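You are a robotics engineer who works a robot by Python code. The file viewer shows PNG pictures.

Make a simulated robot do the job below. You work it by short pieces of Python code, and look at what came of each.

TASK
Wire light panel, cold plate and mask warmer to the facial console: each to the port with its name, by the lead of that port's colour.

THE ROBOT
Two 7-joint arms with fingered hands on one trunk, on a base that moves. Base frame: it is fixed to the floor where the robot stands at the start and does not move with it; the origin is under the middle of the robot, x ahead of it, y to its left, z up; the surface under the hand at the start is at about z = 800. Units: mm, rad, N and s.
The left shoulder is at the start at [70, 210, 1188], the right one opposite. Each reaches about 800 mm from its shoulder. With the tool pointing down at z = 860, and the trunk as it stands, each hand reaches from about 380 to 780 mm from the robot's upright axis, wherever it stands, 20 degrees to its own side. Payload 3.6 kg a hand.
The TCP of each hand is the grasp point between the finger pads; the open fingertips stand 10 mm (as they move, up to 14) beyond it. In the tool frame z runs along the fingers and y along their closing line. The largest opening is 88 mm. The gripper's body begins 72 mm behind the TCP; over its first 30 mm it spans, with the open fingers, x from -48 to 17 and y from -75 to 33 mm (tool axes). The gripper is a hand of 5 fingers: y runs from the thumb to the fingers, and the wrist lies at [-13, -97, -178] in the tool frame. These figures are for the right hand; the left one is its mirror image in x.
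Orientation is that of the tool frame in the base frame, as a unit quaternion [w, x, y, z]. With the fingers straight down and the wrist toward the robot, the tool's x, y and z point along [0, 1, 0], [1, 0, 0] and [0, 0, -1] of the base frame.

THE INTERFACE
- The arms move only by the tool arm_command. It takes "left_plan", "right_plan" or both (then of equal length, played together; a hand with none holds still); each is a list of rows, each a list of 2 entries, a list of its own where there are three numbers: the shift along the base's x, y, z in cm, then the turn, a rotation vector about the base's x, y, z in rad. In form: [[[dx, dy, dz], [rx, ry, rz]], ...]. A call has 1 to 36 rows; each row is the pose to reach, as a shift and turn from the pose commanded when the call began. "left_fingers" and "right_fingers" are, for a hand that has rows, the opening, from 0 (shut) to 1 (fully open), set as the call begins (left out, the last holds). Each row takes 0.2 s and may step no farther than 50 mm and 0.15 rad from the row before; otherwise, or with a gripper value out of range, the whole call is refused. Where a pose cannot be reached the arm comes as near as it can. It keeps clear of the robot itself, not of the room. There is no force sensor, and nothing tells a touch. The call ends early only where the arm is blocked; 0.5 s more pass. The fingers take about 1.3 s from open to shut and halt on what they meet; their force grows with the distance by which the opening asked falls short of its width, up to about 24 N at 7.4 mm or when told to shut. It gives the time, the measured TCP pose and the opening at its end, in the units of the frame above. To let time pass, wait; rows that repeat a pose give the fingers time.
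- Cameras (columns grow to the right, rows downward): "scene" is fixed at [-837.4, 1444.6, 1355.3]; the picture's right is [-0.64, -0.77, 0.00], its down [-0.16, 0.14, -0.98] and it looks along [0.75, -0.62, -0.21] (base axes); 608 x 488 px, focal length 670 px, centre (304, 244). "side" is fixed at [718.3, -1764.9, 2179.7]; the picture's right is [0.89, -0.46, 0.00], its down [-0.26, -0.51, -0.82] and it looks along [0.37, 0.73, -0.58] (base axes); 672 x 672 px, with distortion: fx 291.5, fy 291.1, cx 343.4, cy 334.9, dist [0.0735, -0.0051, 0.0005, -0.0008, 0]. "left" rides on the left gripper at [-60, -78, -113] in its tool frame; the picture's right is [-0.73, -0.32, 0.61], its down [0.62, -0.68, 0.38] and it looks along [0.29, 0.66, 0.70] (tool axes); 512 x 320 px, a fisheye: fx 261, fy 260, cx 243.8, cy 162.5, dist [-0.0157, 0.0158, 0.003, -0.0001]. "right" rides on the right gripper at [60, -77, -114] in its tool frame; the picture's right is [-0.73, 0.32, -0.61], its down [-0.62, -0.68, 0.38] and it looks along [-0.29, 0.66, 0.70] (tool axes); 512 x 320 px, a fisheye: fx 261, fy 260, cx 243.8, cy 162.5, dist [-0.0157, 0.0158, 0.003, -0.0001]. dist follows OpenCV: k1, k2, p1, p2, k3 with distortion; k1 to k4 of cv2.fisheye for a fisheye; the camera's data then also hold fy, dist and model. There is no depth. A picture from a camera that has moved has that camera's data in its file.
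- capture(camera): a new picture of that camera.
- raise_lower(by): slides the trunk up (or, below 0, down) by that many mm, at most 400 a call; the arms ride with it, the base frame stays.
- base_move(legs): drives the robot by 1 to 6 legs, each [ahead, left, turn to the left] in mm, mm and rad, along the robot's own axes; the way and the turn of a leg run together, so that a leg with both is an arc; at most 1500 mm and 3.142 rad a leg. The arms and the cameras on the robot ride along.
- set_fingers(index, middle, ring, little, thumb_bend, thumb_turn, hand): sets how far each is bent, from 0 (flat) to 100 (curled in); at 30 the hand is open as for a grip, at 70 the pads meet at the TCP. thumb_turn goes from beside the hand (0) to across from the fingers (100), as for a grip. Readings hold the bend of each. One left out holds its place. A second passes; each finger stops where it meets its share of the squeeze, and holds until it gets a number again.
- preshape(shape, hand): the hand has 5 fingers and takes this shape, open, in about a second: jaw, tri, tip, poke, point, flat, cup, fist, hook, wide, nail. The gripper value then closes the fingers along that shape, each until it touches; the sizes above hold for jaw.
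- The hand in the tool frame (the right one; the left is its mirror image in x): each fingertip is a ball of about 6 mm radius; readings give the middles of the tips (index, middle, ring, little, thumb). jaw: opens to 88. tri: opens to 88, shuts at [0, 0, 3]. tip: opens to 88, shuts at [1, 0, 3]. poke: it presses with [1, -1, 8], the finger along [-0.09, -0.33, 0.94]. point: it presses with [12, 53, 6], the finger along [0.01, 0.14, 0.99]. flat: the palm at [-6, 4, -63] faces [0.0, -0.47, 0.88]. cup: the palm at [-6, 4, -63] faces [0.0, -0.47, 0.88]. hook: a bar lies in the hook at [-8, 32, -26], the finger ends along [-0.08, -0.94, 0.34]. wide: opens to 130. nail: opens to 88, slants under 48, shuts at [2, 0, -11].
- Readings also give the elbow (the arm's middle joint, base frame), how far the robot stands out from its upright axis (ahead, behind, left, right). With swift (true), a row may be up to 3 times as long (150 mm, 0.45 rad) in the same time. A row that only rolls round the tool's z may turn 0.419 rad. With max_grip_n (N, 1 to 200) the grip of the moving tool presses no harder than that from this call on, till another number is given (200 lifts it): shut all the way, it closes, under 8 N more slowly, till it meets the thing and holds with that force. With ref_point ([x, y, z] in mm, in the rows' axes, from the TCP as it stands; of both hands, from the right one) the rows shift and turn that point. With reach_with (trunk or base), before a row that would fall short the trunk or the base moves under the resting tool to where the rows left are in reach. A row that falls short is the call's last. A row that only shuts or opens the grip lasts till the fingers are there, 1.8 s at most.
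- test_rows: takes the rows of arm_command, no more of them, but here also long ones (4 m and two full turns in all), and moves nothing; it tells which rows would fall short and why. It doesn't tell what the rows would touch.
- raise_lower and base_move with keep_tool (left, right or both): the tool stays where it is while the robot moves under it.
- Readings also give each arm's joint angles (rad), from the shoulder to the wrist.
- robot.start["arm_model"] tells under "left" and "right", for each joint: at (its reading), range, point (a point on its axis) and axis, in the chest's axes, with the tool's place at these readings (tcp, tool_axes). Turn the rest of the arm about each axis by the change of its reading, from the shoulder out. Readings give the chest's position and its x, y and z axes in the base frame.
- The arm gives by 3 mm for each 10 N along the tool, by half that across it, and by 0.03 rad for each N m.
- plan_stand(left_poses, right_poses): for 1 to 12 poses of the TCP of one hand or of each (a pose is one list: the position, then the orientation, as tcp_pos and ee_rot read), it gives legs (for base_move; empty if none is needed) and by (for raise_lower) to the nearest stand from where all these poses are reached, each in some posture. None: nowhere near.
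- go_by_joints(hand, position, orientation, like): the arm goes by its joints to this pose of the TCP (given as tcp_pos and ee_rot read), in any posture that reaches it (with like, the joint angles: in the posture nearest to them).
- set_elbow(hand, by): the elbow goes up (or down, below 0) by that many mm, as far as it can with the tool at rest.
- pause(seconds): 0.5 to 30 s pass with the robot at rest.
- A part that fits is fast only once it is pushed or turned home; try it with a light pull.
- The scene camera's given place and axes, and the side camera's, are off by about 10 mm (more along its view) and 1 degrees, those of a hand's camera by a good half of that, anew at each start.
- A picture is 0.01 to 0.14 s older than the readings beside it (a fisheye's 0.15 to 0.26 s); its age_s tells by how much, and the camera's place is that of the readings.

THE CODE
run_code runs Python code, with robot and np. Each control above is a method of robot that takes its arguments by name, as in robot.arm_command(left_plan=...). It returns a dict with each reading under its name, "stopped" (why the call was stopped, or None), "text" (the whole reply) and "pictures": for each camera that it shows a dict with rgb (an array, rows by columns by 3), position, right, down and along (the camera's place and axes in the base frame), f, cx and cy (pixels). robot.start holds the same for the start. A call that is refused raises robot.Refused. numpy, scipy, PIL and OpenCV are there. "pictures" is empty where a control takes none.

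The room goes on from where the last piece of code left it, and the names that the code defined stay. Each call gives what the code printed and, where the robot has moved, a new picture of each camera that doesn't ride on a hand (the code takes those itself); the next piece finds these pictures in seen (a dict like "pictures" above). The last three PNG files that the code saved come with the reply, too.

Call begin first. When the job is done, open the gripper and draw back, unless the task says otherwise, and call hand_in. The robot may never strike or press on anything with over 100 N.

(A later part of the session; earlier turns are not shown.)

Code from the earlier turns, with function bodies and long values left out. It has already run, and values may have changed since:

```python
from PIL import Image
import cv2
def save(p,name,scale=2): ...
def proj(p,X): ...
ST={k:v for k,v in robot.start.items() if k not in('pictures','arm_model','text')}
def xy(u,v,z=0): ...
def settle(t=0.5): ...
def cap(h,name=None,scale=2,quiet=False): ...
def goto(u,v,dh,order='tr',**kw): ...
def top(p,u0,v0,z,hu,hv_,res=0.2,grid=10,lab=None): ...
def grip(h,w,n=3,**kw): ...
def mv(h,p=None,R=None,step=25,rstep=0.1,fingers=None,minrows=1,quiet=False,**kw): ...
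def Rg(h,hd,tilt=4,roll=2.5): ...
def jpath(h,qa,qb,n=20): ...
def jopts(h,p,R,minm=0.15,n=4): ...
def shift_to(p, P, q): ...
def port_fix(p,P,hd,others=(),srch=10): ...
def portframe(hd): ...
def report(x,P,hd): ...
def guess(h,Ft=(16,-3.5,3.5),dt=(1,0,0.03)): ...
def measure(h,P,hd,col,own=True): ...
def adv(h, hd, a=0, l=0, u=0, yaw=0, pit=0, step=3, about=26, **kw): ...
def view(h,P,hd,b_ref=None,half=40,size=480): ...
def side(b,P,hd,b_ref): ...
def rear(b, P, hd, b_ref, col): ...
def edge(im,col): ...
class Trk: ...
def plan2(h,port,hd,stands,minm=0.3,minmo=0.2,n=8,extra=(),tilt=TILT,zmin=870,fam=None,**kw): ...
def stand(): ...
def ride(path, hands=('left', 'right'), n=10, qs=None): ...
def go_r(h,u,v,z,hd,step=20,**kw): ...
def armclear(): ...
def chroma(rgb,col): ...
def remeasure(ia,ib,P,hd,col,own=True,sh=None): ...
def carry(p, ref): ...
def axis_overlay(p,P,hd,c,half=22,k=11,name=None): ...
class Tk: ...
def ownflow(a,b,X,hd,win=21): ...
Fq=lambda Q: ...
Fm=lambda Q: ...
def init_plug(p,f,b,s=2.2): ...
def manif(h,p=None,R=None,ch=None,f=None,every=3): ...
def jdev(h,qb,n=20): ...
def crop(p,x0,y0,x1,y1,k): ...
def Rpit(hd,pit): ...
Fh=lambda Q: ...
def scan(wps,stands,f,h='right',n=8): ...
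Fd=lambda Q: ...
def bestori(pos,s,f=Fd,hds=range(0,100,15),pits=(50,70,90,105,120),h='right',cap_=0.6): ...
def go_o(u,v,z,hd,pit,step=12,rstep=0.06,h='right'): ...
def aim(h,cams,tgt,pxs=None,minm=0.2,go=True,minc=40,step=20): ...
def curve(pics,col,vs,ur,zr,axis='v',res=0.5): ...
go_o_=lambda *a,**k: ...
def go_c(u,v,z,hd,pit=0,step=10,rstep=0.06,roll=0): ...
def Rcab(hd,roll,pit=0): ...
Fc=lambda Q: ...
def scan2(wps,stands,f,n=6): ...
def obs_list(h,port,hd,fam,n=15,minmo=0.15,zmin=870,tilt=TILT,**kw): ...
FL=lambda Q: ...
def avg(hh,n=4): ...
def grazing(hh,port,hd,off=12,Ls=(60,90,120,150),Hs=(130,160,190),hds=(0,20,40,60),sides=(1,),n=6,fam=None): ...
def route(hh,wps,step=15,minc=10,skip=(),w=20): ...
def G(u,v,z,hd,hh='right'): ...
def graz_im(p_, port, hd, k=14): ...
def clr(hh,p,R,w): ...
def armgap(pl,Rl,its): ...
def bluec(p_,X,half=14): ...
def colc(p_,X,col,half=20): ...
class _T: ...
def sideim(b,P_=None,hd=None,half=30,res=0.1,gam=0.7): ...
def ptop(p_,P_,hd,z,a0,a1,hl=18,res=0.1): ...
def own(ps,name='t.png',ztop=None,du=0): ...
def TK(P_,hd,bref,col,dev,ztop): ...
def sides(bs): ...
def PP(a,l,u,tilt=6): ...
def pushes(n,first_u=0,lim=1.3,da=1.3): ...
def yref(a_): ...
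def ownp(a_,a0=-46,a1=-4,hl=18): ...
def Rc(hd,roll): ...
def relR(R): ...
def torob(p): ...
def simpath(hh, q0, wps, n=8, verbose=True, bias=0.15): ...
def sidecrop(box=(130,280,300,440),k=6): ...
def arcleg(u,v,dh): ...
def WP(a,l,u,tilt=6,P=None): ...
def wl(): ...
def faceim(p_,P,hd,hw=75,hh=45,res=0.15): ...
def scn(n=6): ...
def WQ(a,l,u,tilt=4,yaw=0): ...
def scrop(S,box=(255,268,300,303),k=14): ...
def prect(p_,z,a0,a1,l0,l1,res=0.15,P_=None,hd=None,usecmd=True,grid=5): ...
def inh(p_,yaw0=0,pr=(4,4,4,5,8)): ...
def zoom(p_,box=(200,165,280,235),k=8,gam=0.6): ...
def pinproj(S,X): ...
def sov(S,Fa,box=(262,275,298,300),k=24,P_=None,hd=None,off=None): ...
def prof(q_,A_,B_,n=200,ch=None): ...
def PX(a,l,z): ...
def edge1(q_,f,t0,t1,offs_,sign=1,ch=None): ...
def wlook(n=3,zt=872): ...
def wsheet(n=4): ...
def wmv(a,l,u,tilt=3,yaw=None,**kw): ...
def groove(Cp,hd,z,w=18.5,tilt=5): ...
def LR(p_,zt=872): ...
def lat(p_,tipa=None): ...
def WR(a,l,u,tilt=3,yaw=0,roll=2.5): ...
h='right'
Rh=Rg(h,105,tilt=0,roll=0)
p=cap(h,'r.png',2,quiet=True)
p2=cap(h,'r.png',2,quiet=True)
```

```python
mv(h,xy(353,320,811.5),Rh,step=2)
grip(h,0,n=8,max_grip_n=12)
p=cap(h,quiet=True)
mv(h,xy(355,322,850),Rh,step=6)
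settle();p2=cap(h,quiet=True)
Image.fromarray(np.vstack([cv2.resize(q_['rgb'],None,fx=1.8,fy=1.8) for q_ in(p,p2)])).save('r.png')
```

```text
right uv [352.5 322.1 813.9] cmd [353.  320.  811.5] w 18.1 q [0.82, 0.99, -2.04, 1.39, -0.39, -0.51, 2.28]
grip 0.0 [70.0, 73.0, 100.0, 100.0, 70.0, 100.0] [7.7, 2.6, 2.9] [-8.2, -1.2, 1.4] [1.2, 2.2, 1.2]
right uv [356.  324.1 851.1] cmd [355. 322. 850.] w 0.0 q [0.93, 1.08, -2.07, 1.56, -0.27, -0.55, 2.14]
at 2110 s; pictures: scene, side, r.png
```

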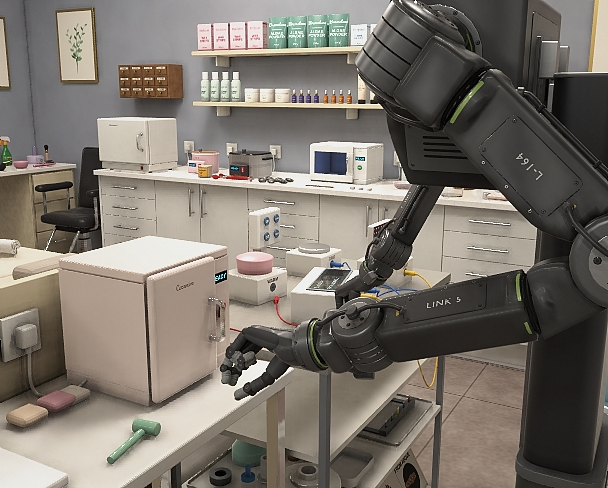

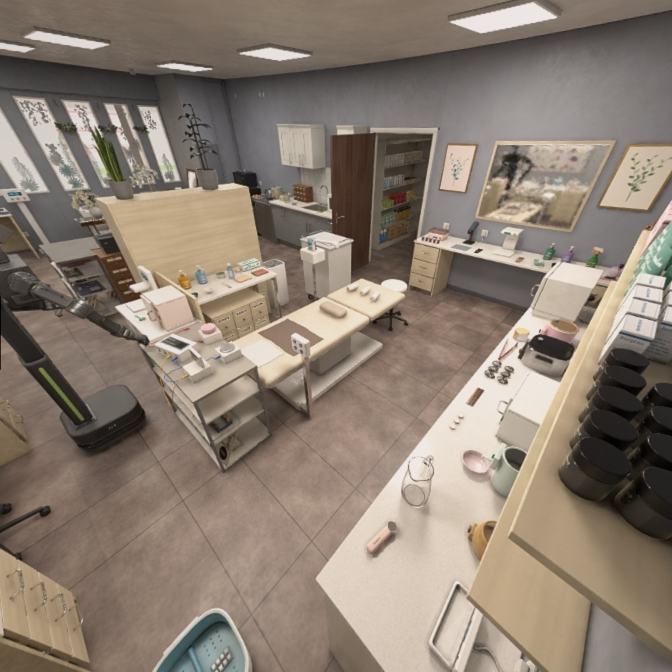

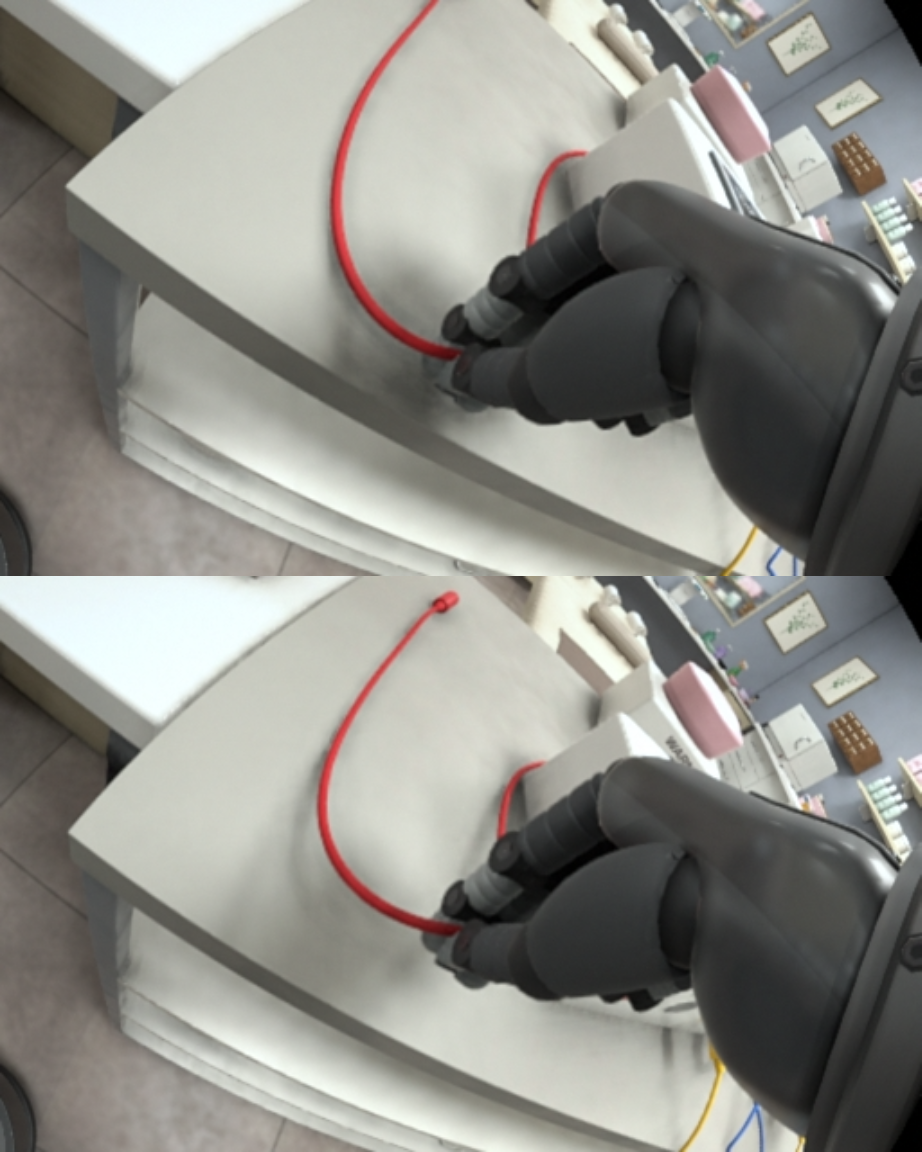

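```python
ims=[]
for w_ in [(380,345,960,103),(480,355,1060,102),(560,360,1130,102)]:
    go_c(*w_,step=12);ims.append(cap(h,quiet=True))
Image.fromarray(np.vstack([cv2.resize(q_['rgb'],None,fx=1.4,fy=1.4) for q_ in ims])).save('r.png')
```

```text
right uv [379.9 347.5 961.1] cmd [380. 345. 960.] w 0.0 q [1.26, 1.25, -2.14, 1.92, 0.14, -0.71, 1.75]
right uv [ 479.7  357.  1062.2] cmd [ 480.  355. 1060.] w 0.0 q [1.55, 1.17, -2.06, 1.83, 0.7, -0.77, 1.33]
right uv [ 560.   363.2 1133. ] cmd [ 560.  360. 1130.] w 0.0 q [1.7, 1.0, -2.03, 1.57, 1.05, -0.79, 1.05]
at 2119 s; pictures: scene, side, r.png
```

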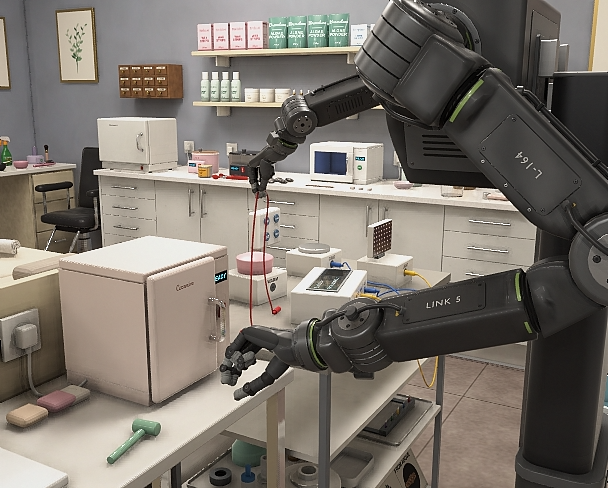

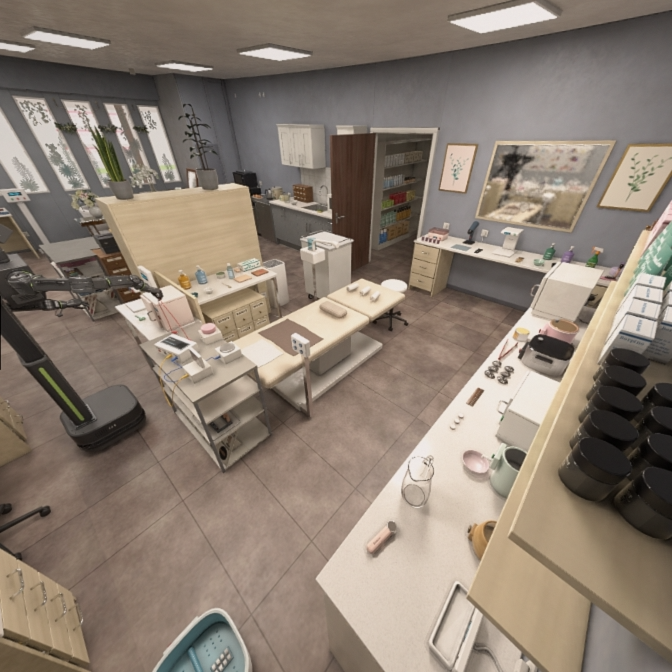

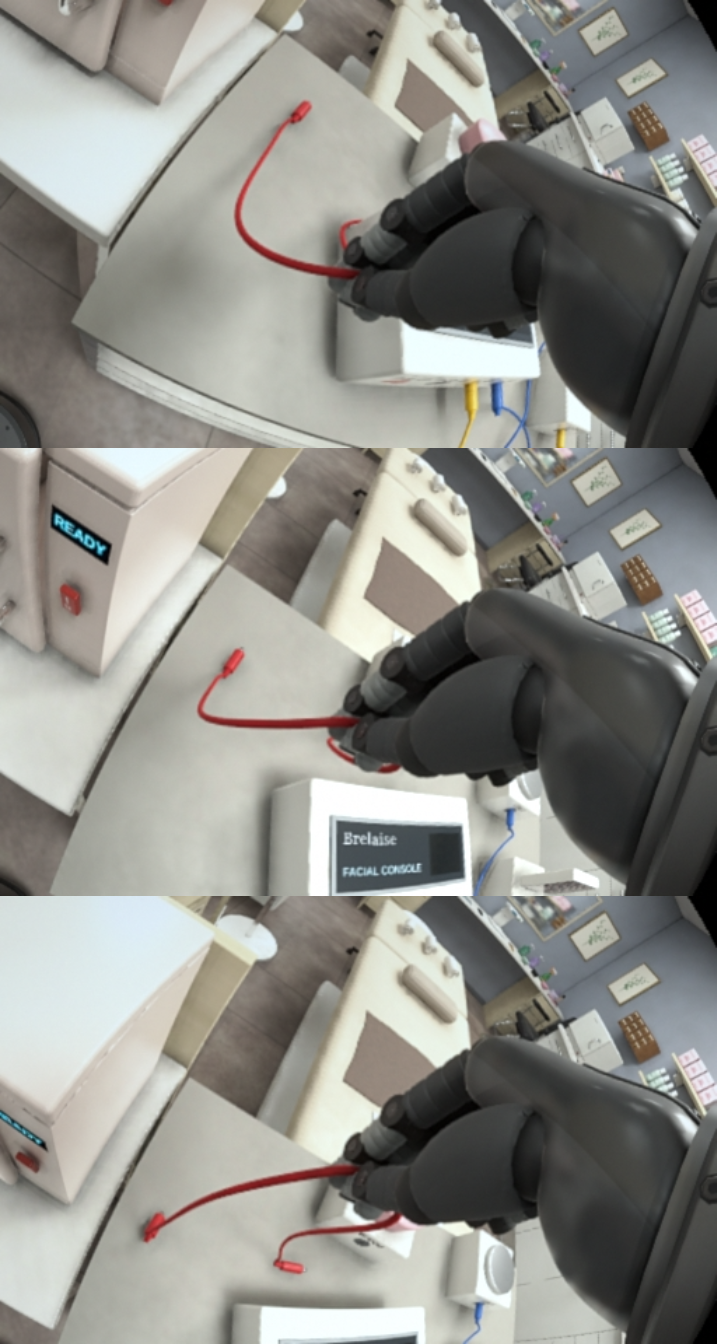

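```python
ims=[]
go_c(585,345,1190,102,step=8);ims.append(cap(h,quiet=True))
go_c(600,330,1240,102,step=8,roll=8);ims.append(cap(h,quiet=True))
go_c(640,315,1235,103,step=8,roll=15);settle(1);ims.append(cap(h,quiet=True))
Image.fromarray(np.vstack([cv2.resize(q_['rgb'],None,fx=1.4,fy=1.4) for q_ in ims])).save('r.png')
```

```text
right uv [ 584.5  348.5 1191.8] cmd [ 585.  345. 1190.] w 0.0 q [1.8, 0.97, -2.0, 1.46, 1.25, -0.85, 0.85]
right uv [ 600.1  333.3 1243.1] cmd [ 600.  330. 1240.] w 0.0 q [1.85, 1.02, -1.95, 1.49, 1.15, -0.84, 0.86]
right uv [ 640.5  317.6 1238.2] cmd [ 640.  315. 1235.] w 0.0 q [1.8, 0.96, -1.97, 1.35, 1.09, -0.66, 0.87]
at 2127 s; pictures: scene, side, r.png
```

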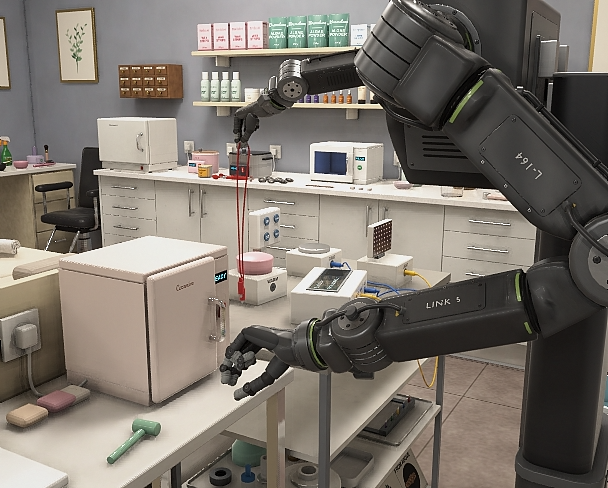

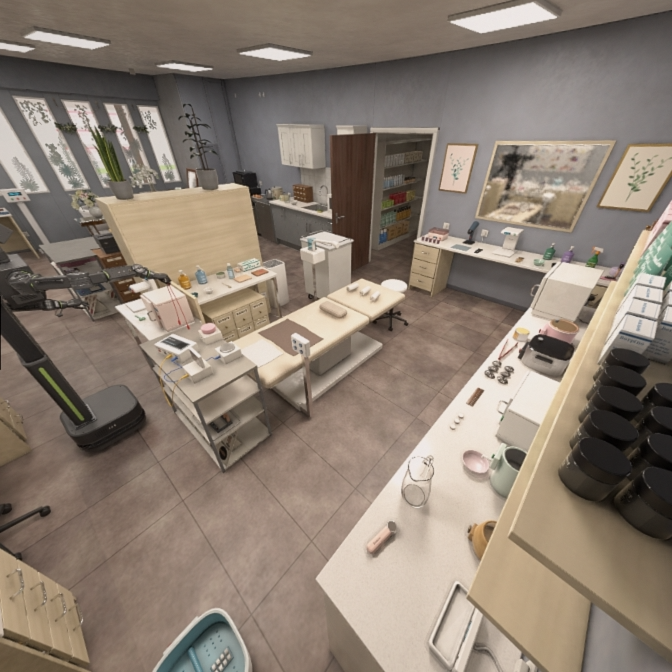

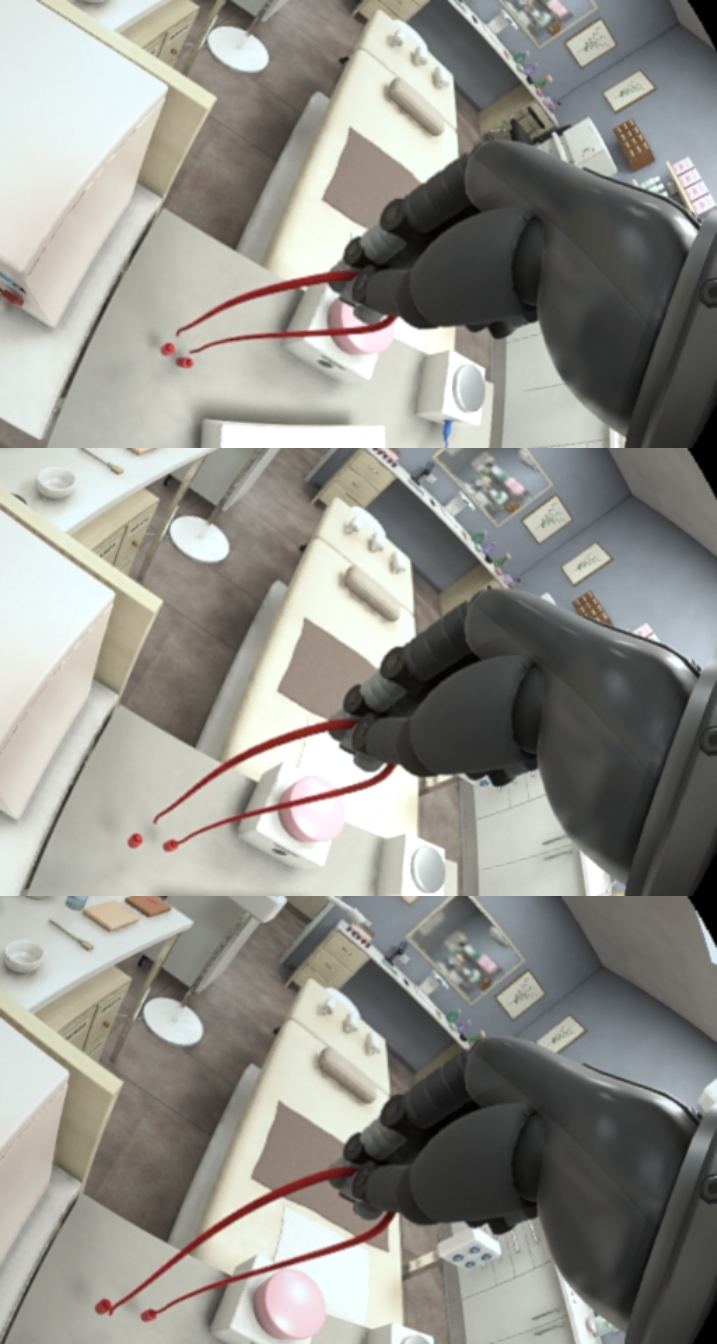

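```python
goto(45,635,0,keep_tool='right')
ims=[]
go_c(800,312,1225,105,step=8,roll=22);ims.append(cap(h,quiet=True))
go_c(830,312,1210,105,step=5,roll=19);settle(2);ims.append(cap(h,quiet=True))
go_c(828,312,1143,105,step=6,roll=16);settle(1);ims.append(cap(h,quiet=True))
Image.fromarray(np.vstack([cv2.resize(q_['rgb'],None,fx=1.4,fy=1.4) for q_ in ims])).save('r.png')
```

```text
base None [-193.5, 611.4, 0.381]
 at uv [ 44.  639.8] dh 0.3296919944843637
right uv [ 799.8  313.4 1224.6] cmd [ 800.  312. 1225.] w 0.0 q [1.66, 0.71, -1.93, 1.1, 0.91, -0.53, 1.04]
right uv [ 831.3  312.5 1209.5] cmd [ 830.  312. 1210.] w 0.0 q [1.59, 0.54, -1.89, 0.74, 1.27, -0.48, 0.66]
right uv [ 828.1  312.6 1141.6] cmd [ 828.  312. 1143.] w 0.0 q [1.43, 0.43, -1.8, 0.5, 1.41, -0.44, 0.43]
at 2147 s; pictures: scene, side, r.png
```

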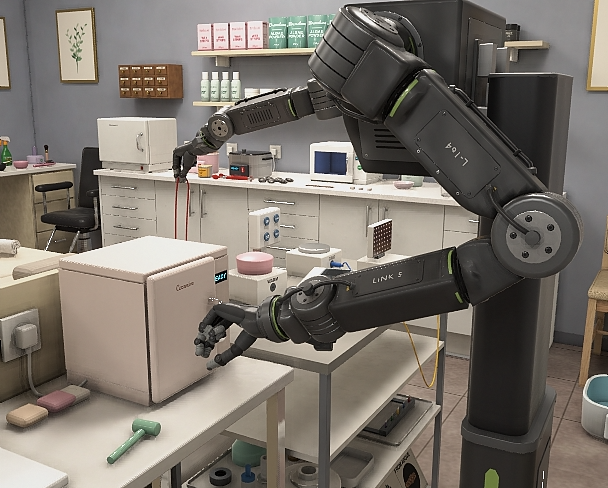

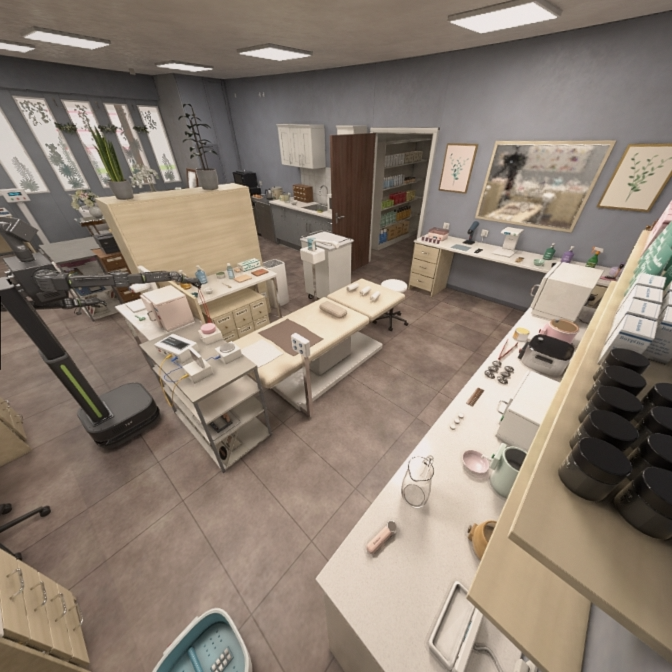

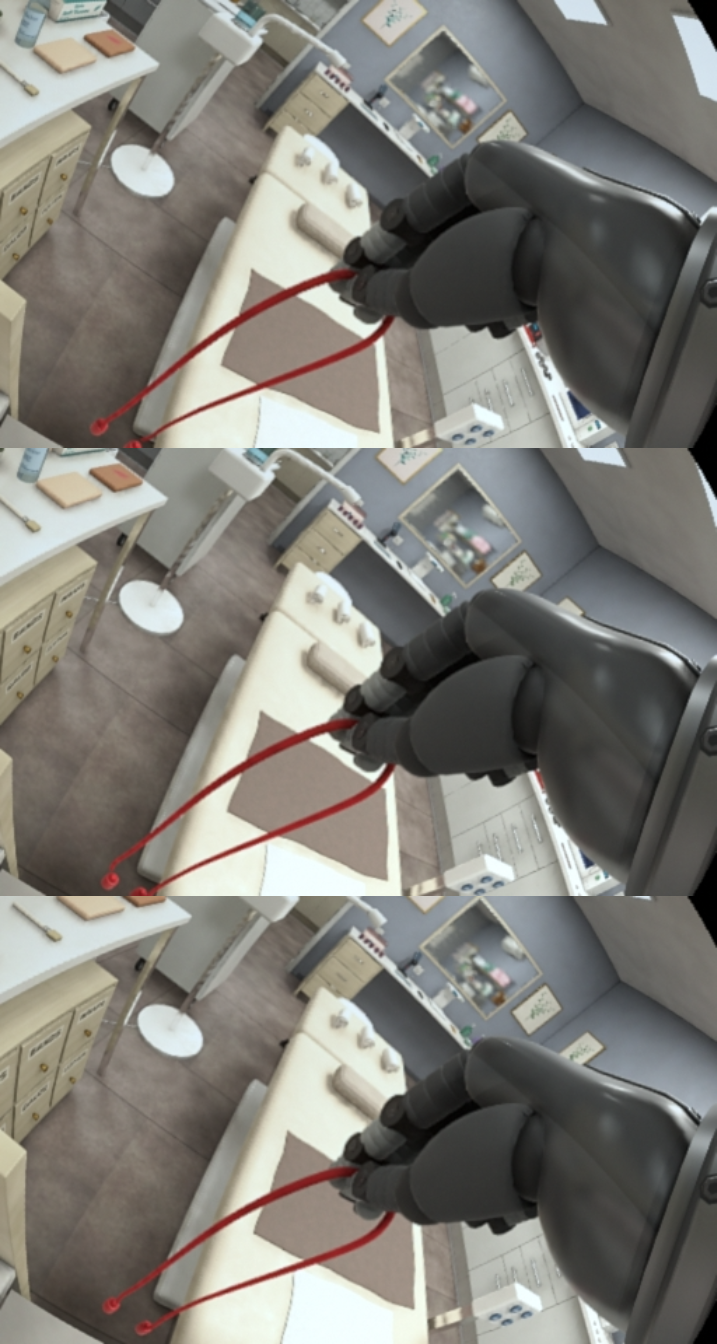

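```python
ims=[]
go_c(785,312,1143,105,step=6,roll=5)
go_c(700,312,1130,103,step=6);ims.append(cap(h,quiet=True))
go_c(650,313,1110,101,step=6);ims.append(cap(h,quiet=True))
go_c(607,314,1088,100,step=6);settle();ims.append(cap(h,quiet=True))
Image.fromarray(np.vstack([cv2.resize(q_['rgb'],None,fx=1.4,fy=1.4) for q_ in ims])).save('r.png')
```

```text
right uv [ 784.   313.1 1143.8] cmd [ 785.  312. 1143.] w 0.0 q [1.54, 0.57, -1.89, 0.78, 1.45, -0.64, 0.51]
right uv [ 699.8  311.4 1131. ] cmd [ 700.  312. 1130.] w 0.0 q [1.65, 0.83, -1.99, 1.32, 1.19, -0.75, 0.9]
right uv [ 650.   311.8 1109.9] cmd [ 650.  313. 1110.] w 0.0 q [1.65, 0.96, -2.03, 1.57, 0.98, -0.78, 1.14]
right uv [ 606.3  314.8 1087.7] cmd [ 607.  314. 1088.] w 0.0 q [1.63, 1.05, -2.07, 1.74, 0.82, -0.82, 1.31]
at 2161 s; pictures: scene, side, r.png
```

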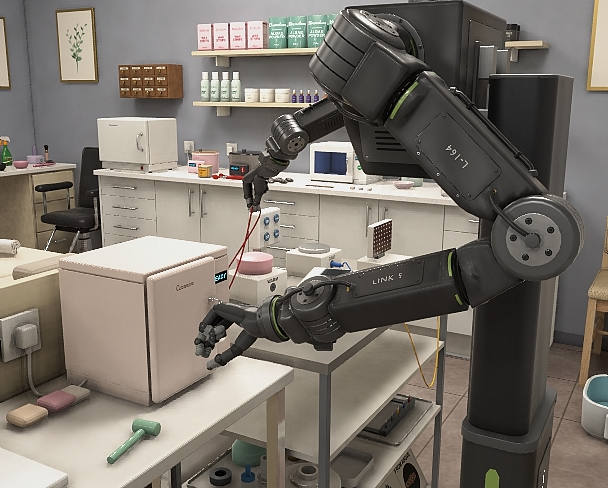

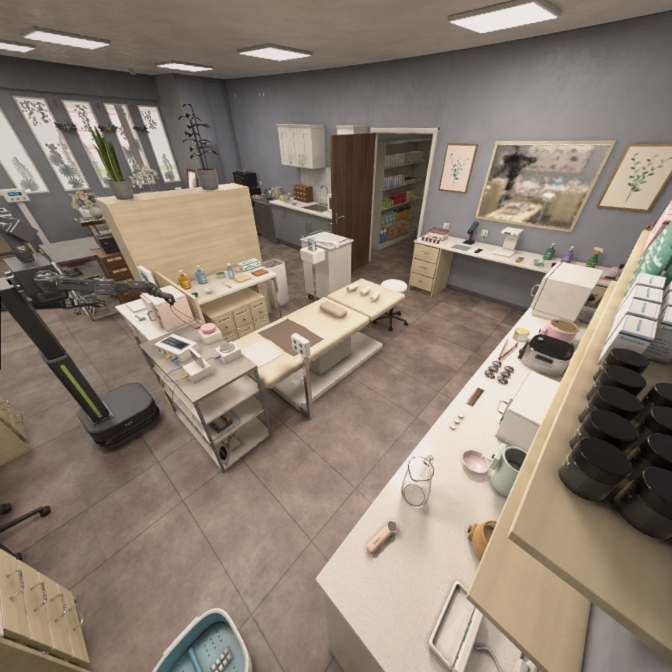

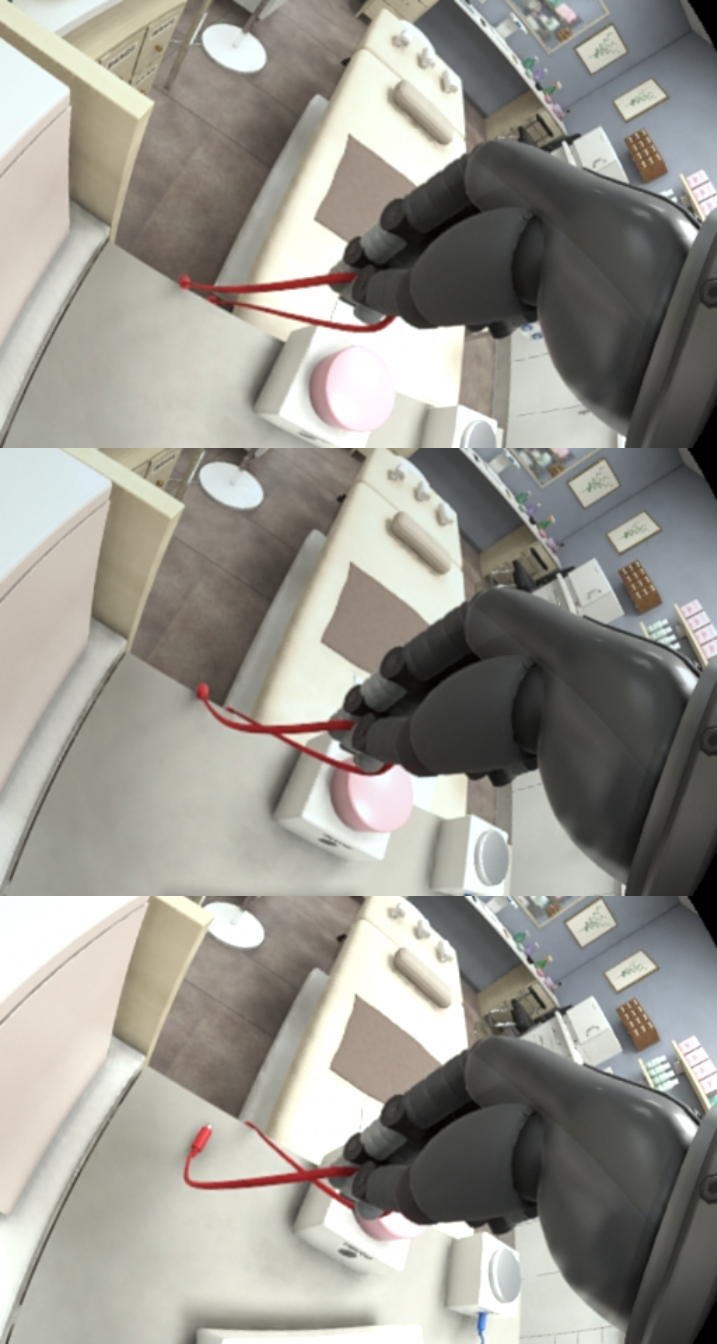

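```python
p=cap(h,quiet=True)
a=cv2.resize(p['rgb'][130:260,100:300],None,fx=4.5,fy=4.5,interpolation=cv2.INTER_CUBIC)
Image.fromarray(a).save('r.png')
Image.fromarray(top(p,730,330,806,80,90,res=0.25)).save('t.png')
sd=cap('side',quiet=True);q_=proj(sd,xy(781,300,800));print(q_)
Image.fromarray(cv2.resize(sd['rgb'][int(q_[1])-50:int(q_[1])+40,int(q_[0])-50:int(q_[0])+50],None,fx=8,fy=8,interpolation=cv2.INTER_CUBIC)).save('s.png')
```

```text
[203.7 329.8]
at 2161 s; pictures: r.png, t.png, s.png
```

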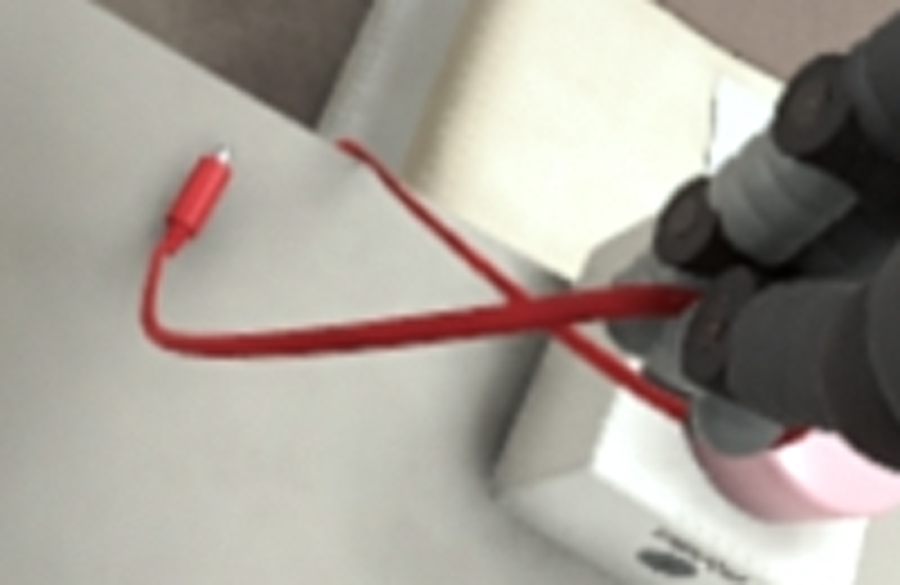

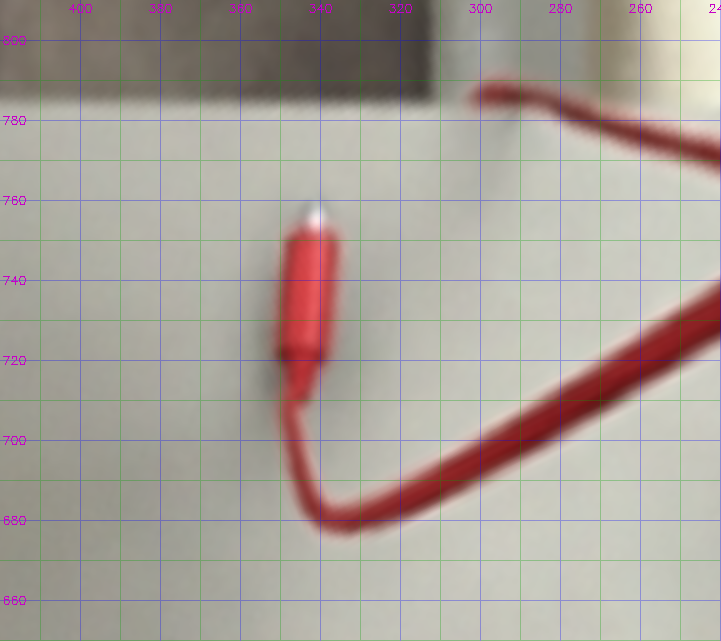

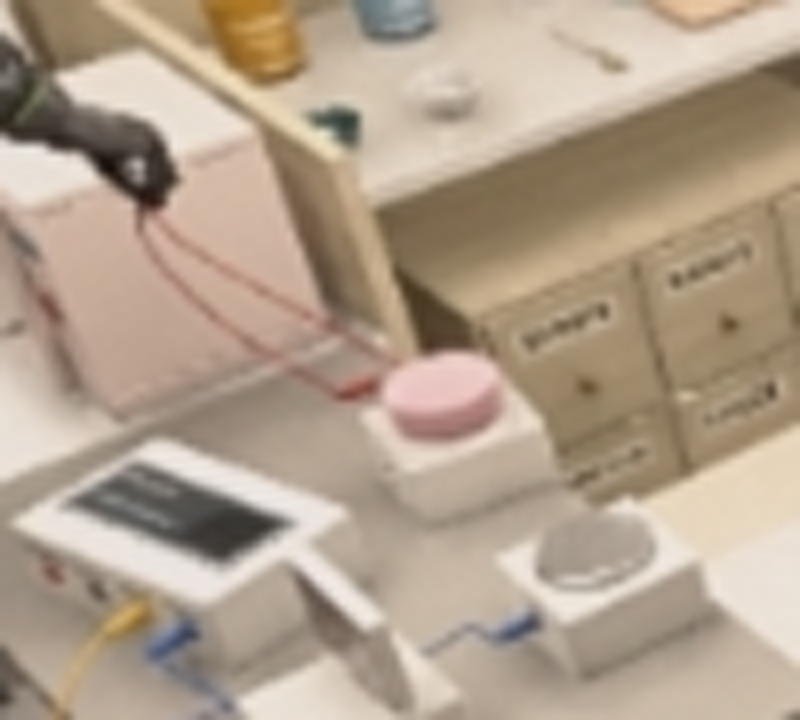

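```python
ims=[]
go_c(585,312,1110,98,step=6);ims.append(cap(h,quiet=True))
go_c(550,312,1105,95,step=6);ims.append(cap(h,quiet=True))
go_c(520,312,1090,92,step=6);settle();ims.append(cap(h,quiet=True))
Image.fromarray(np.vstack([cv2.resize(q_['rgb'],None,fx=1.4,fy=1.4) for q_ in ims])).save('r.png')
```

```text
right uv [ 584.5  312.5 1107.9] cmd [ 585.  312. 1110.] w 0.0 q [1.67, 1.13, -2.05, 1.87, 0.81, -0.92, 1.34]
right uv [ 548.9  313.5 1104. ] cmd [ 550.  312. 1105.] w 0.0 q [1.65, 1.21, -2.05, 2.0, 0.72, -0.99, 1.44]
right uv [ 520.4  312.5 1090. ] cmd [ 520.  312. 1090.] w 0.0 q [1.61, 1.24, -2.08, 2.09, 0.62, -1.05, 1.56]
at 2167 s; pictures: scene, side, r.png
```

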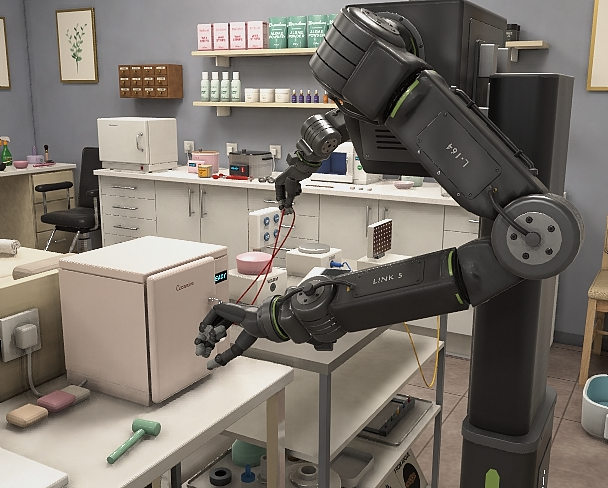

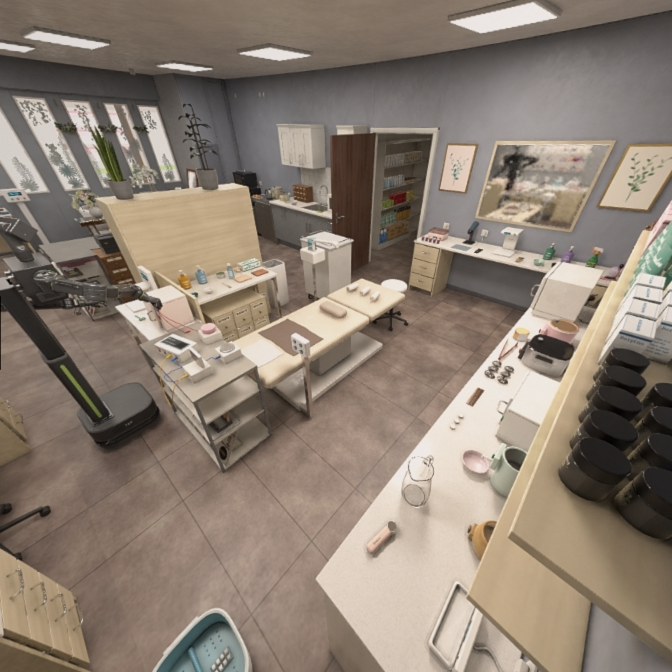

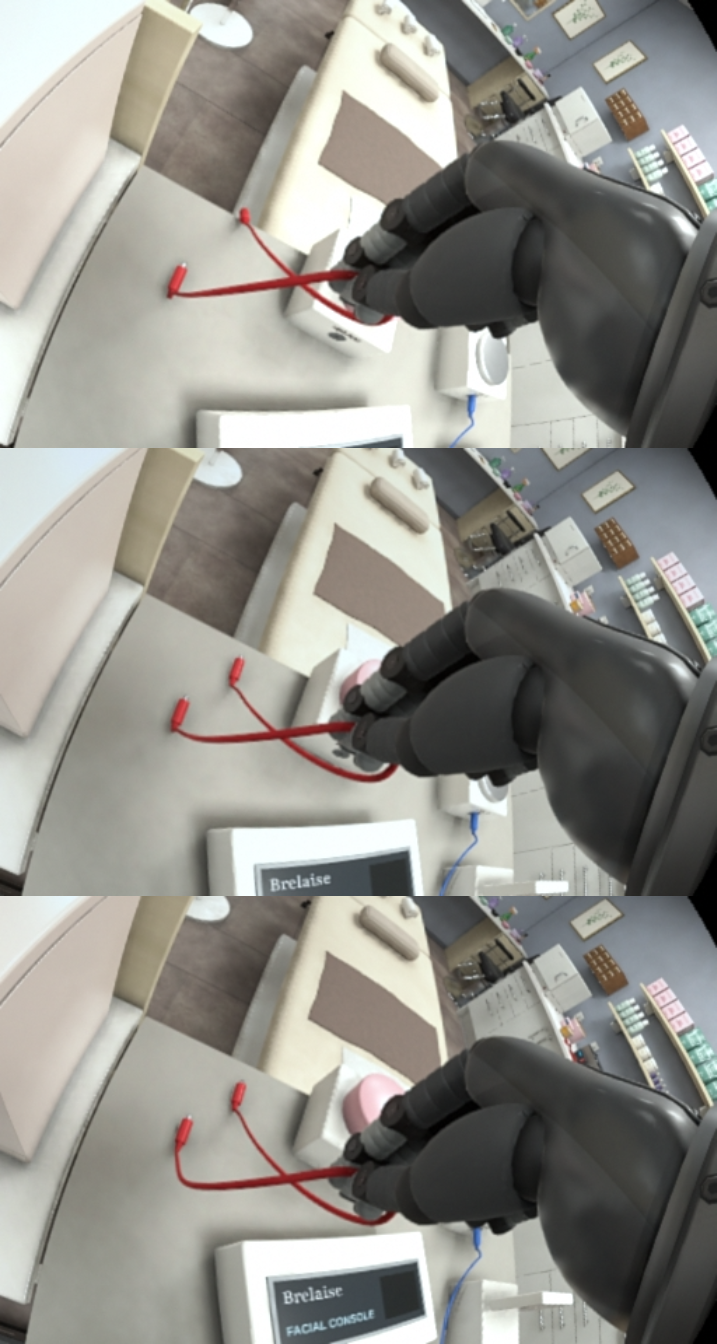

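```python
ims=[cap(h,quiet=True)]
go_c(480,305,1035,78,step=8);ims.append(cap(h,quiet=True))
go_c(455,305,1000,65,step=8);settle();ims.append(cap(h,quiet=True))
Image.fromarray(np.hstack([top(q_,660,340,806,130,110,res=0.5,grid=20) for q_ in ims])).save('t.png')
save(ims[-1],'r.png',1.6)
```

```text
right uv [ 480.1  305.4 1035.1] cmd [ 480.  305. 1035.] w 0.0 q [1.43, 1.21, -2.09, 2.12, 0.44, -1.2, 1.93]
right uv [ 455.5  306.3 1000.7] cmd [ 455.  305. 1000.] w 0.0 q [1.36, 1.13, -2.13, 2.1, 0.44, -1.33, 2.22]
at 2172 s; pictures: scene, side, t.png, r.png
```

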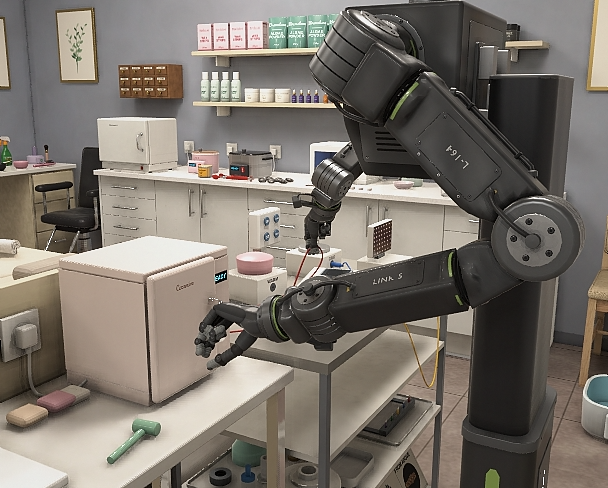

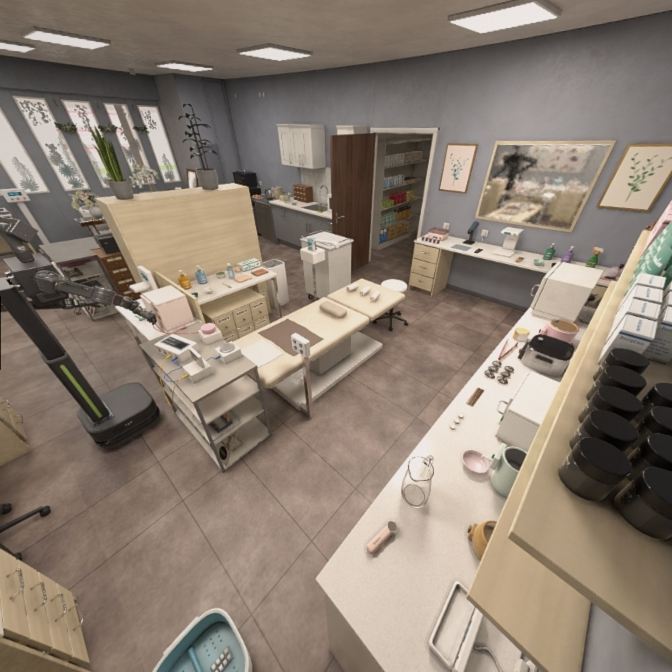

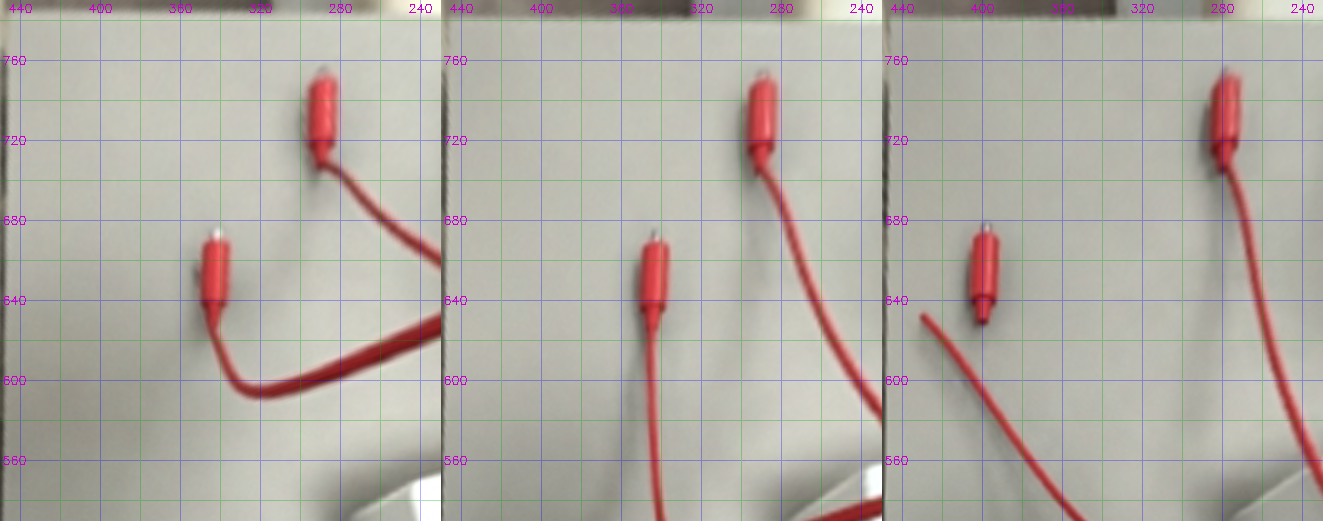

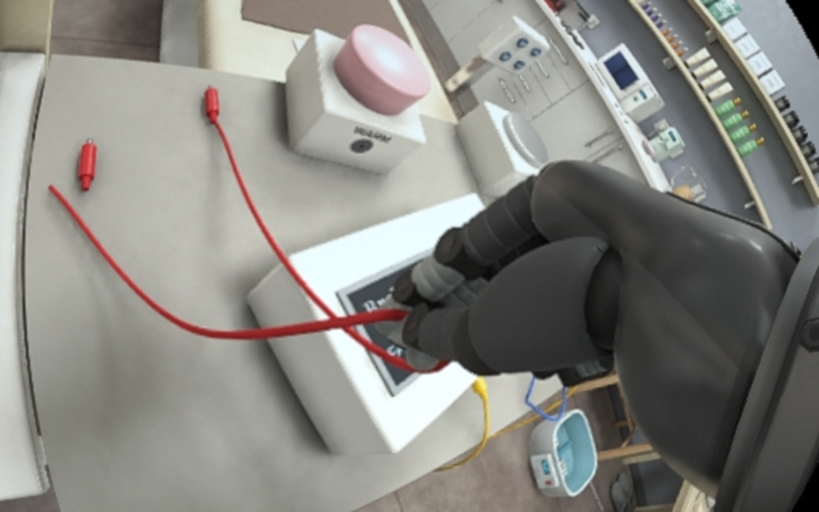

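```python
p=cap(h,'r.png',1.8,quiet=True)
Image.fromarray(top(p,660,370,806,130,130,res=0.4,grid=20)).save('t.png')
```

```text
at 2173 s; pictures: r.png, t.png
```

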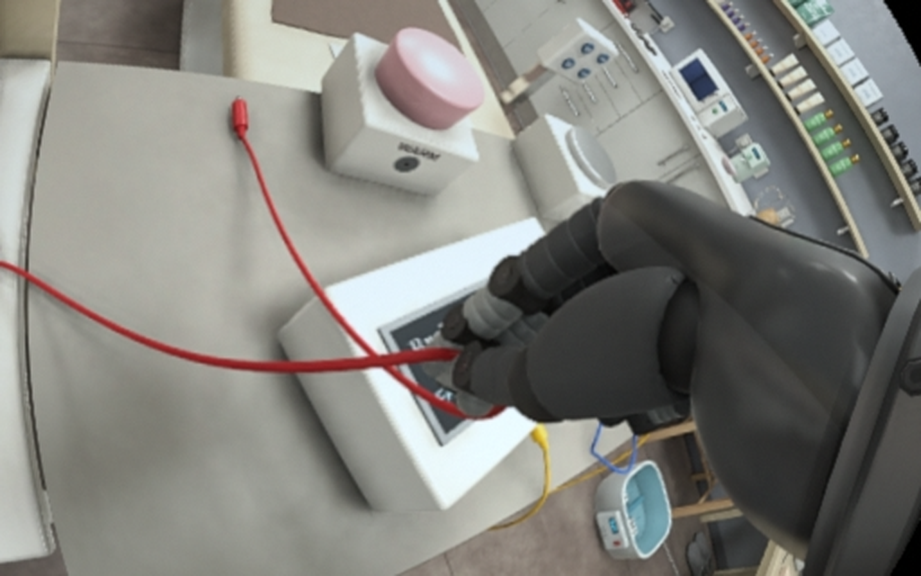

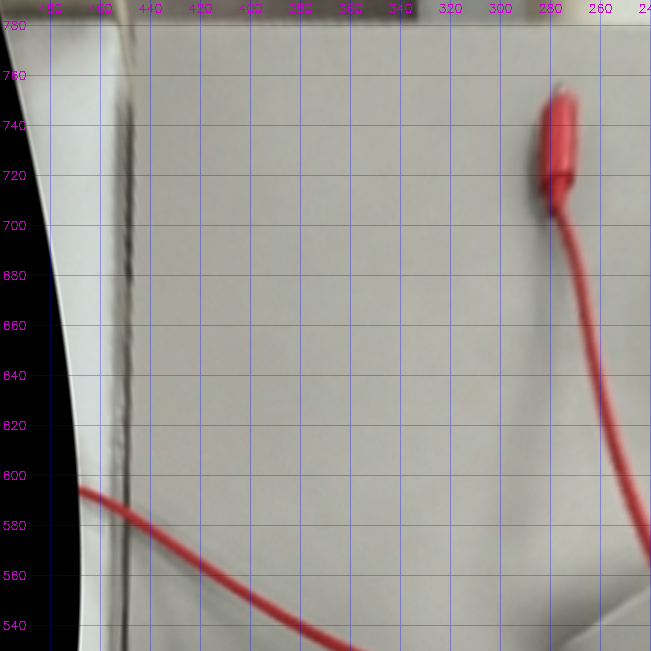

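```python
ims=[]
go_c(500,335,1050,92,step=8);settle();ims.append(cap(h,quiet=True))
Image.fromarray(np.vstack([cv2.resize(q_['rgb'],None,fx=1.8,fy=1.8) for q_ in ims])).save('r.png')
```

```text
right uv [ 497.9  335.6 1050.6] cmd [ 500.  335. 1050.] w 0.0 q [1.56, 1.18, -2.16, 2.13, 0.48, -1.08, 1.75]
at 2176 s; pictures: scene, side, r.png
```

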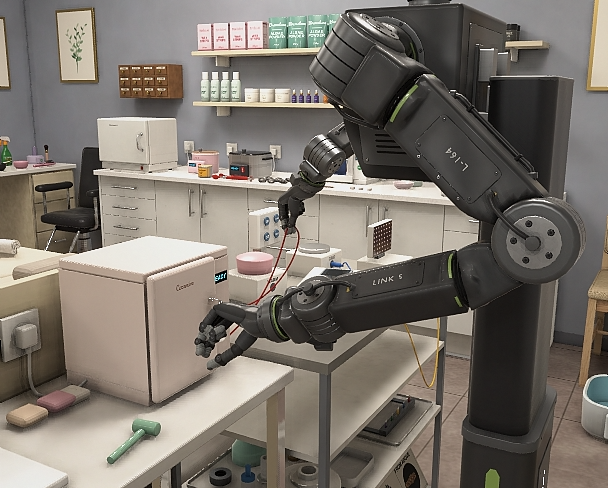

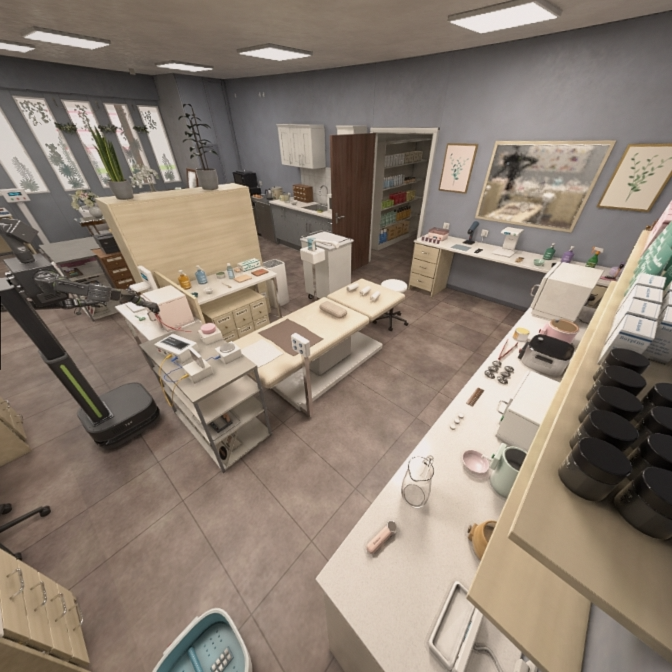

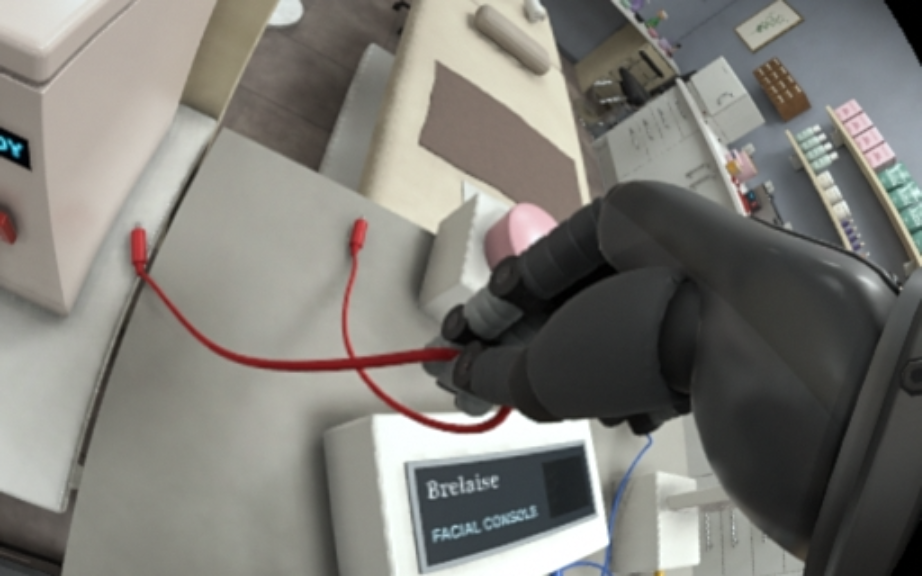

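```python
ims=[]
go_c(515,335,1095,92,step=6);settle();ims.append(cap(h,quiet=True))
go_c(510,318,1110,92,step=6);settle();ims.append(cap(h,quiet=True))
Image.fromarray(np.vstack([cv2.resize(q_['rgb'],None,fx=1.6,fy=1.6) for q_ in ims])).save('r.png')
```

```text
right uv [ 514.   336.5 1093.9] cmd [ 515.  335. 1095.] w 0.0 q [1.65, 1.2, -2.09, 2.15, 0.63, -1.12, 1.63]
right uv [ 508.   317.5 1109.6] cmd [ 510.  318. 1110.] w 0.0 q [1.69, 1.28, -2.09, 2.17, 0.66, -1.11, 1.55]
at 2180 s; pictures: scene, side, r.png
```

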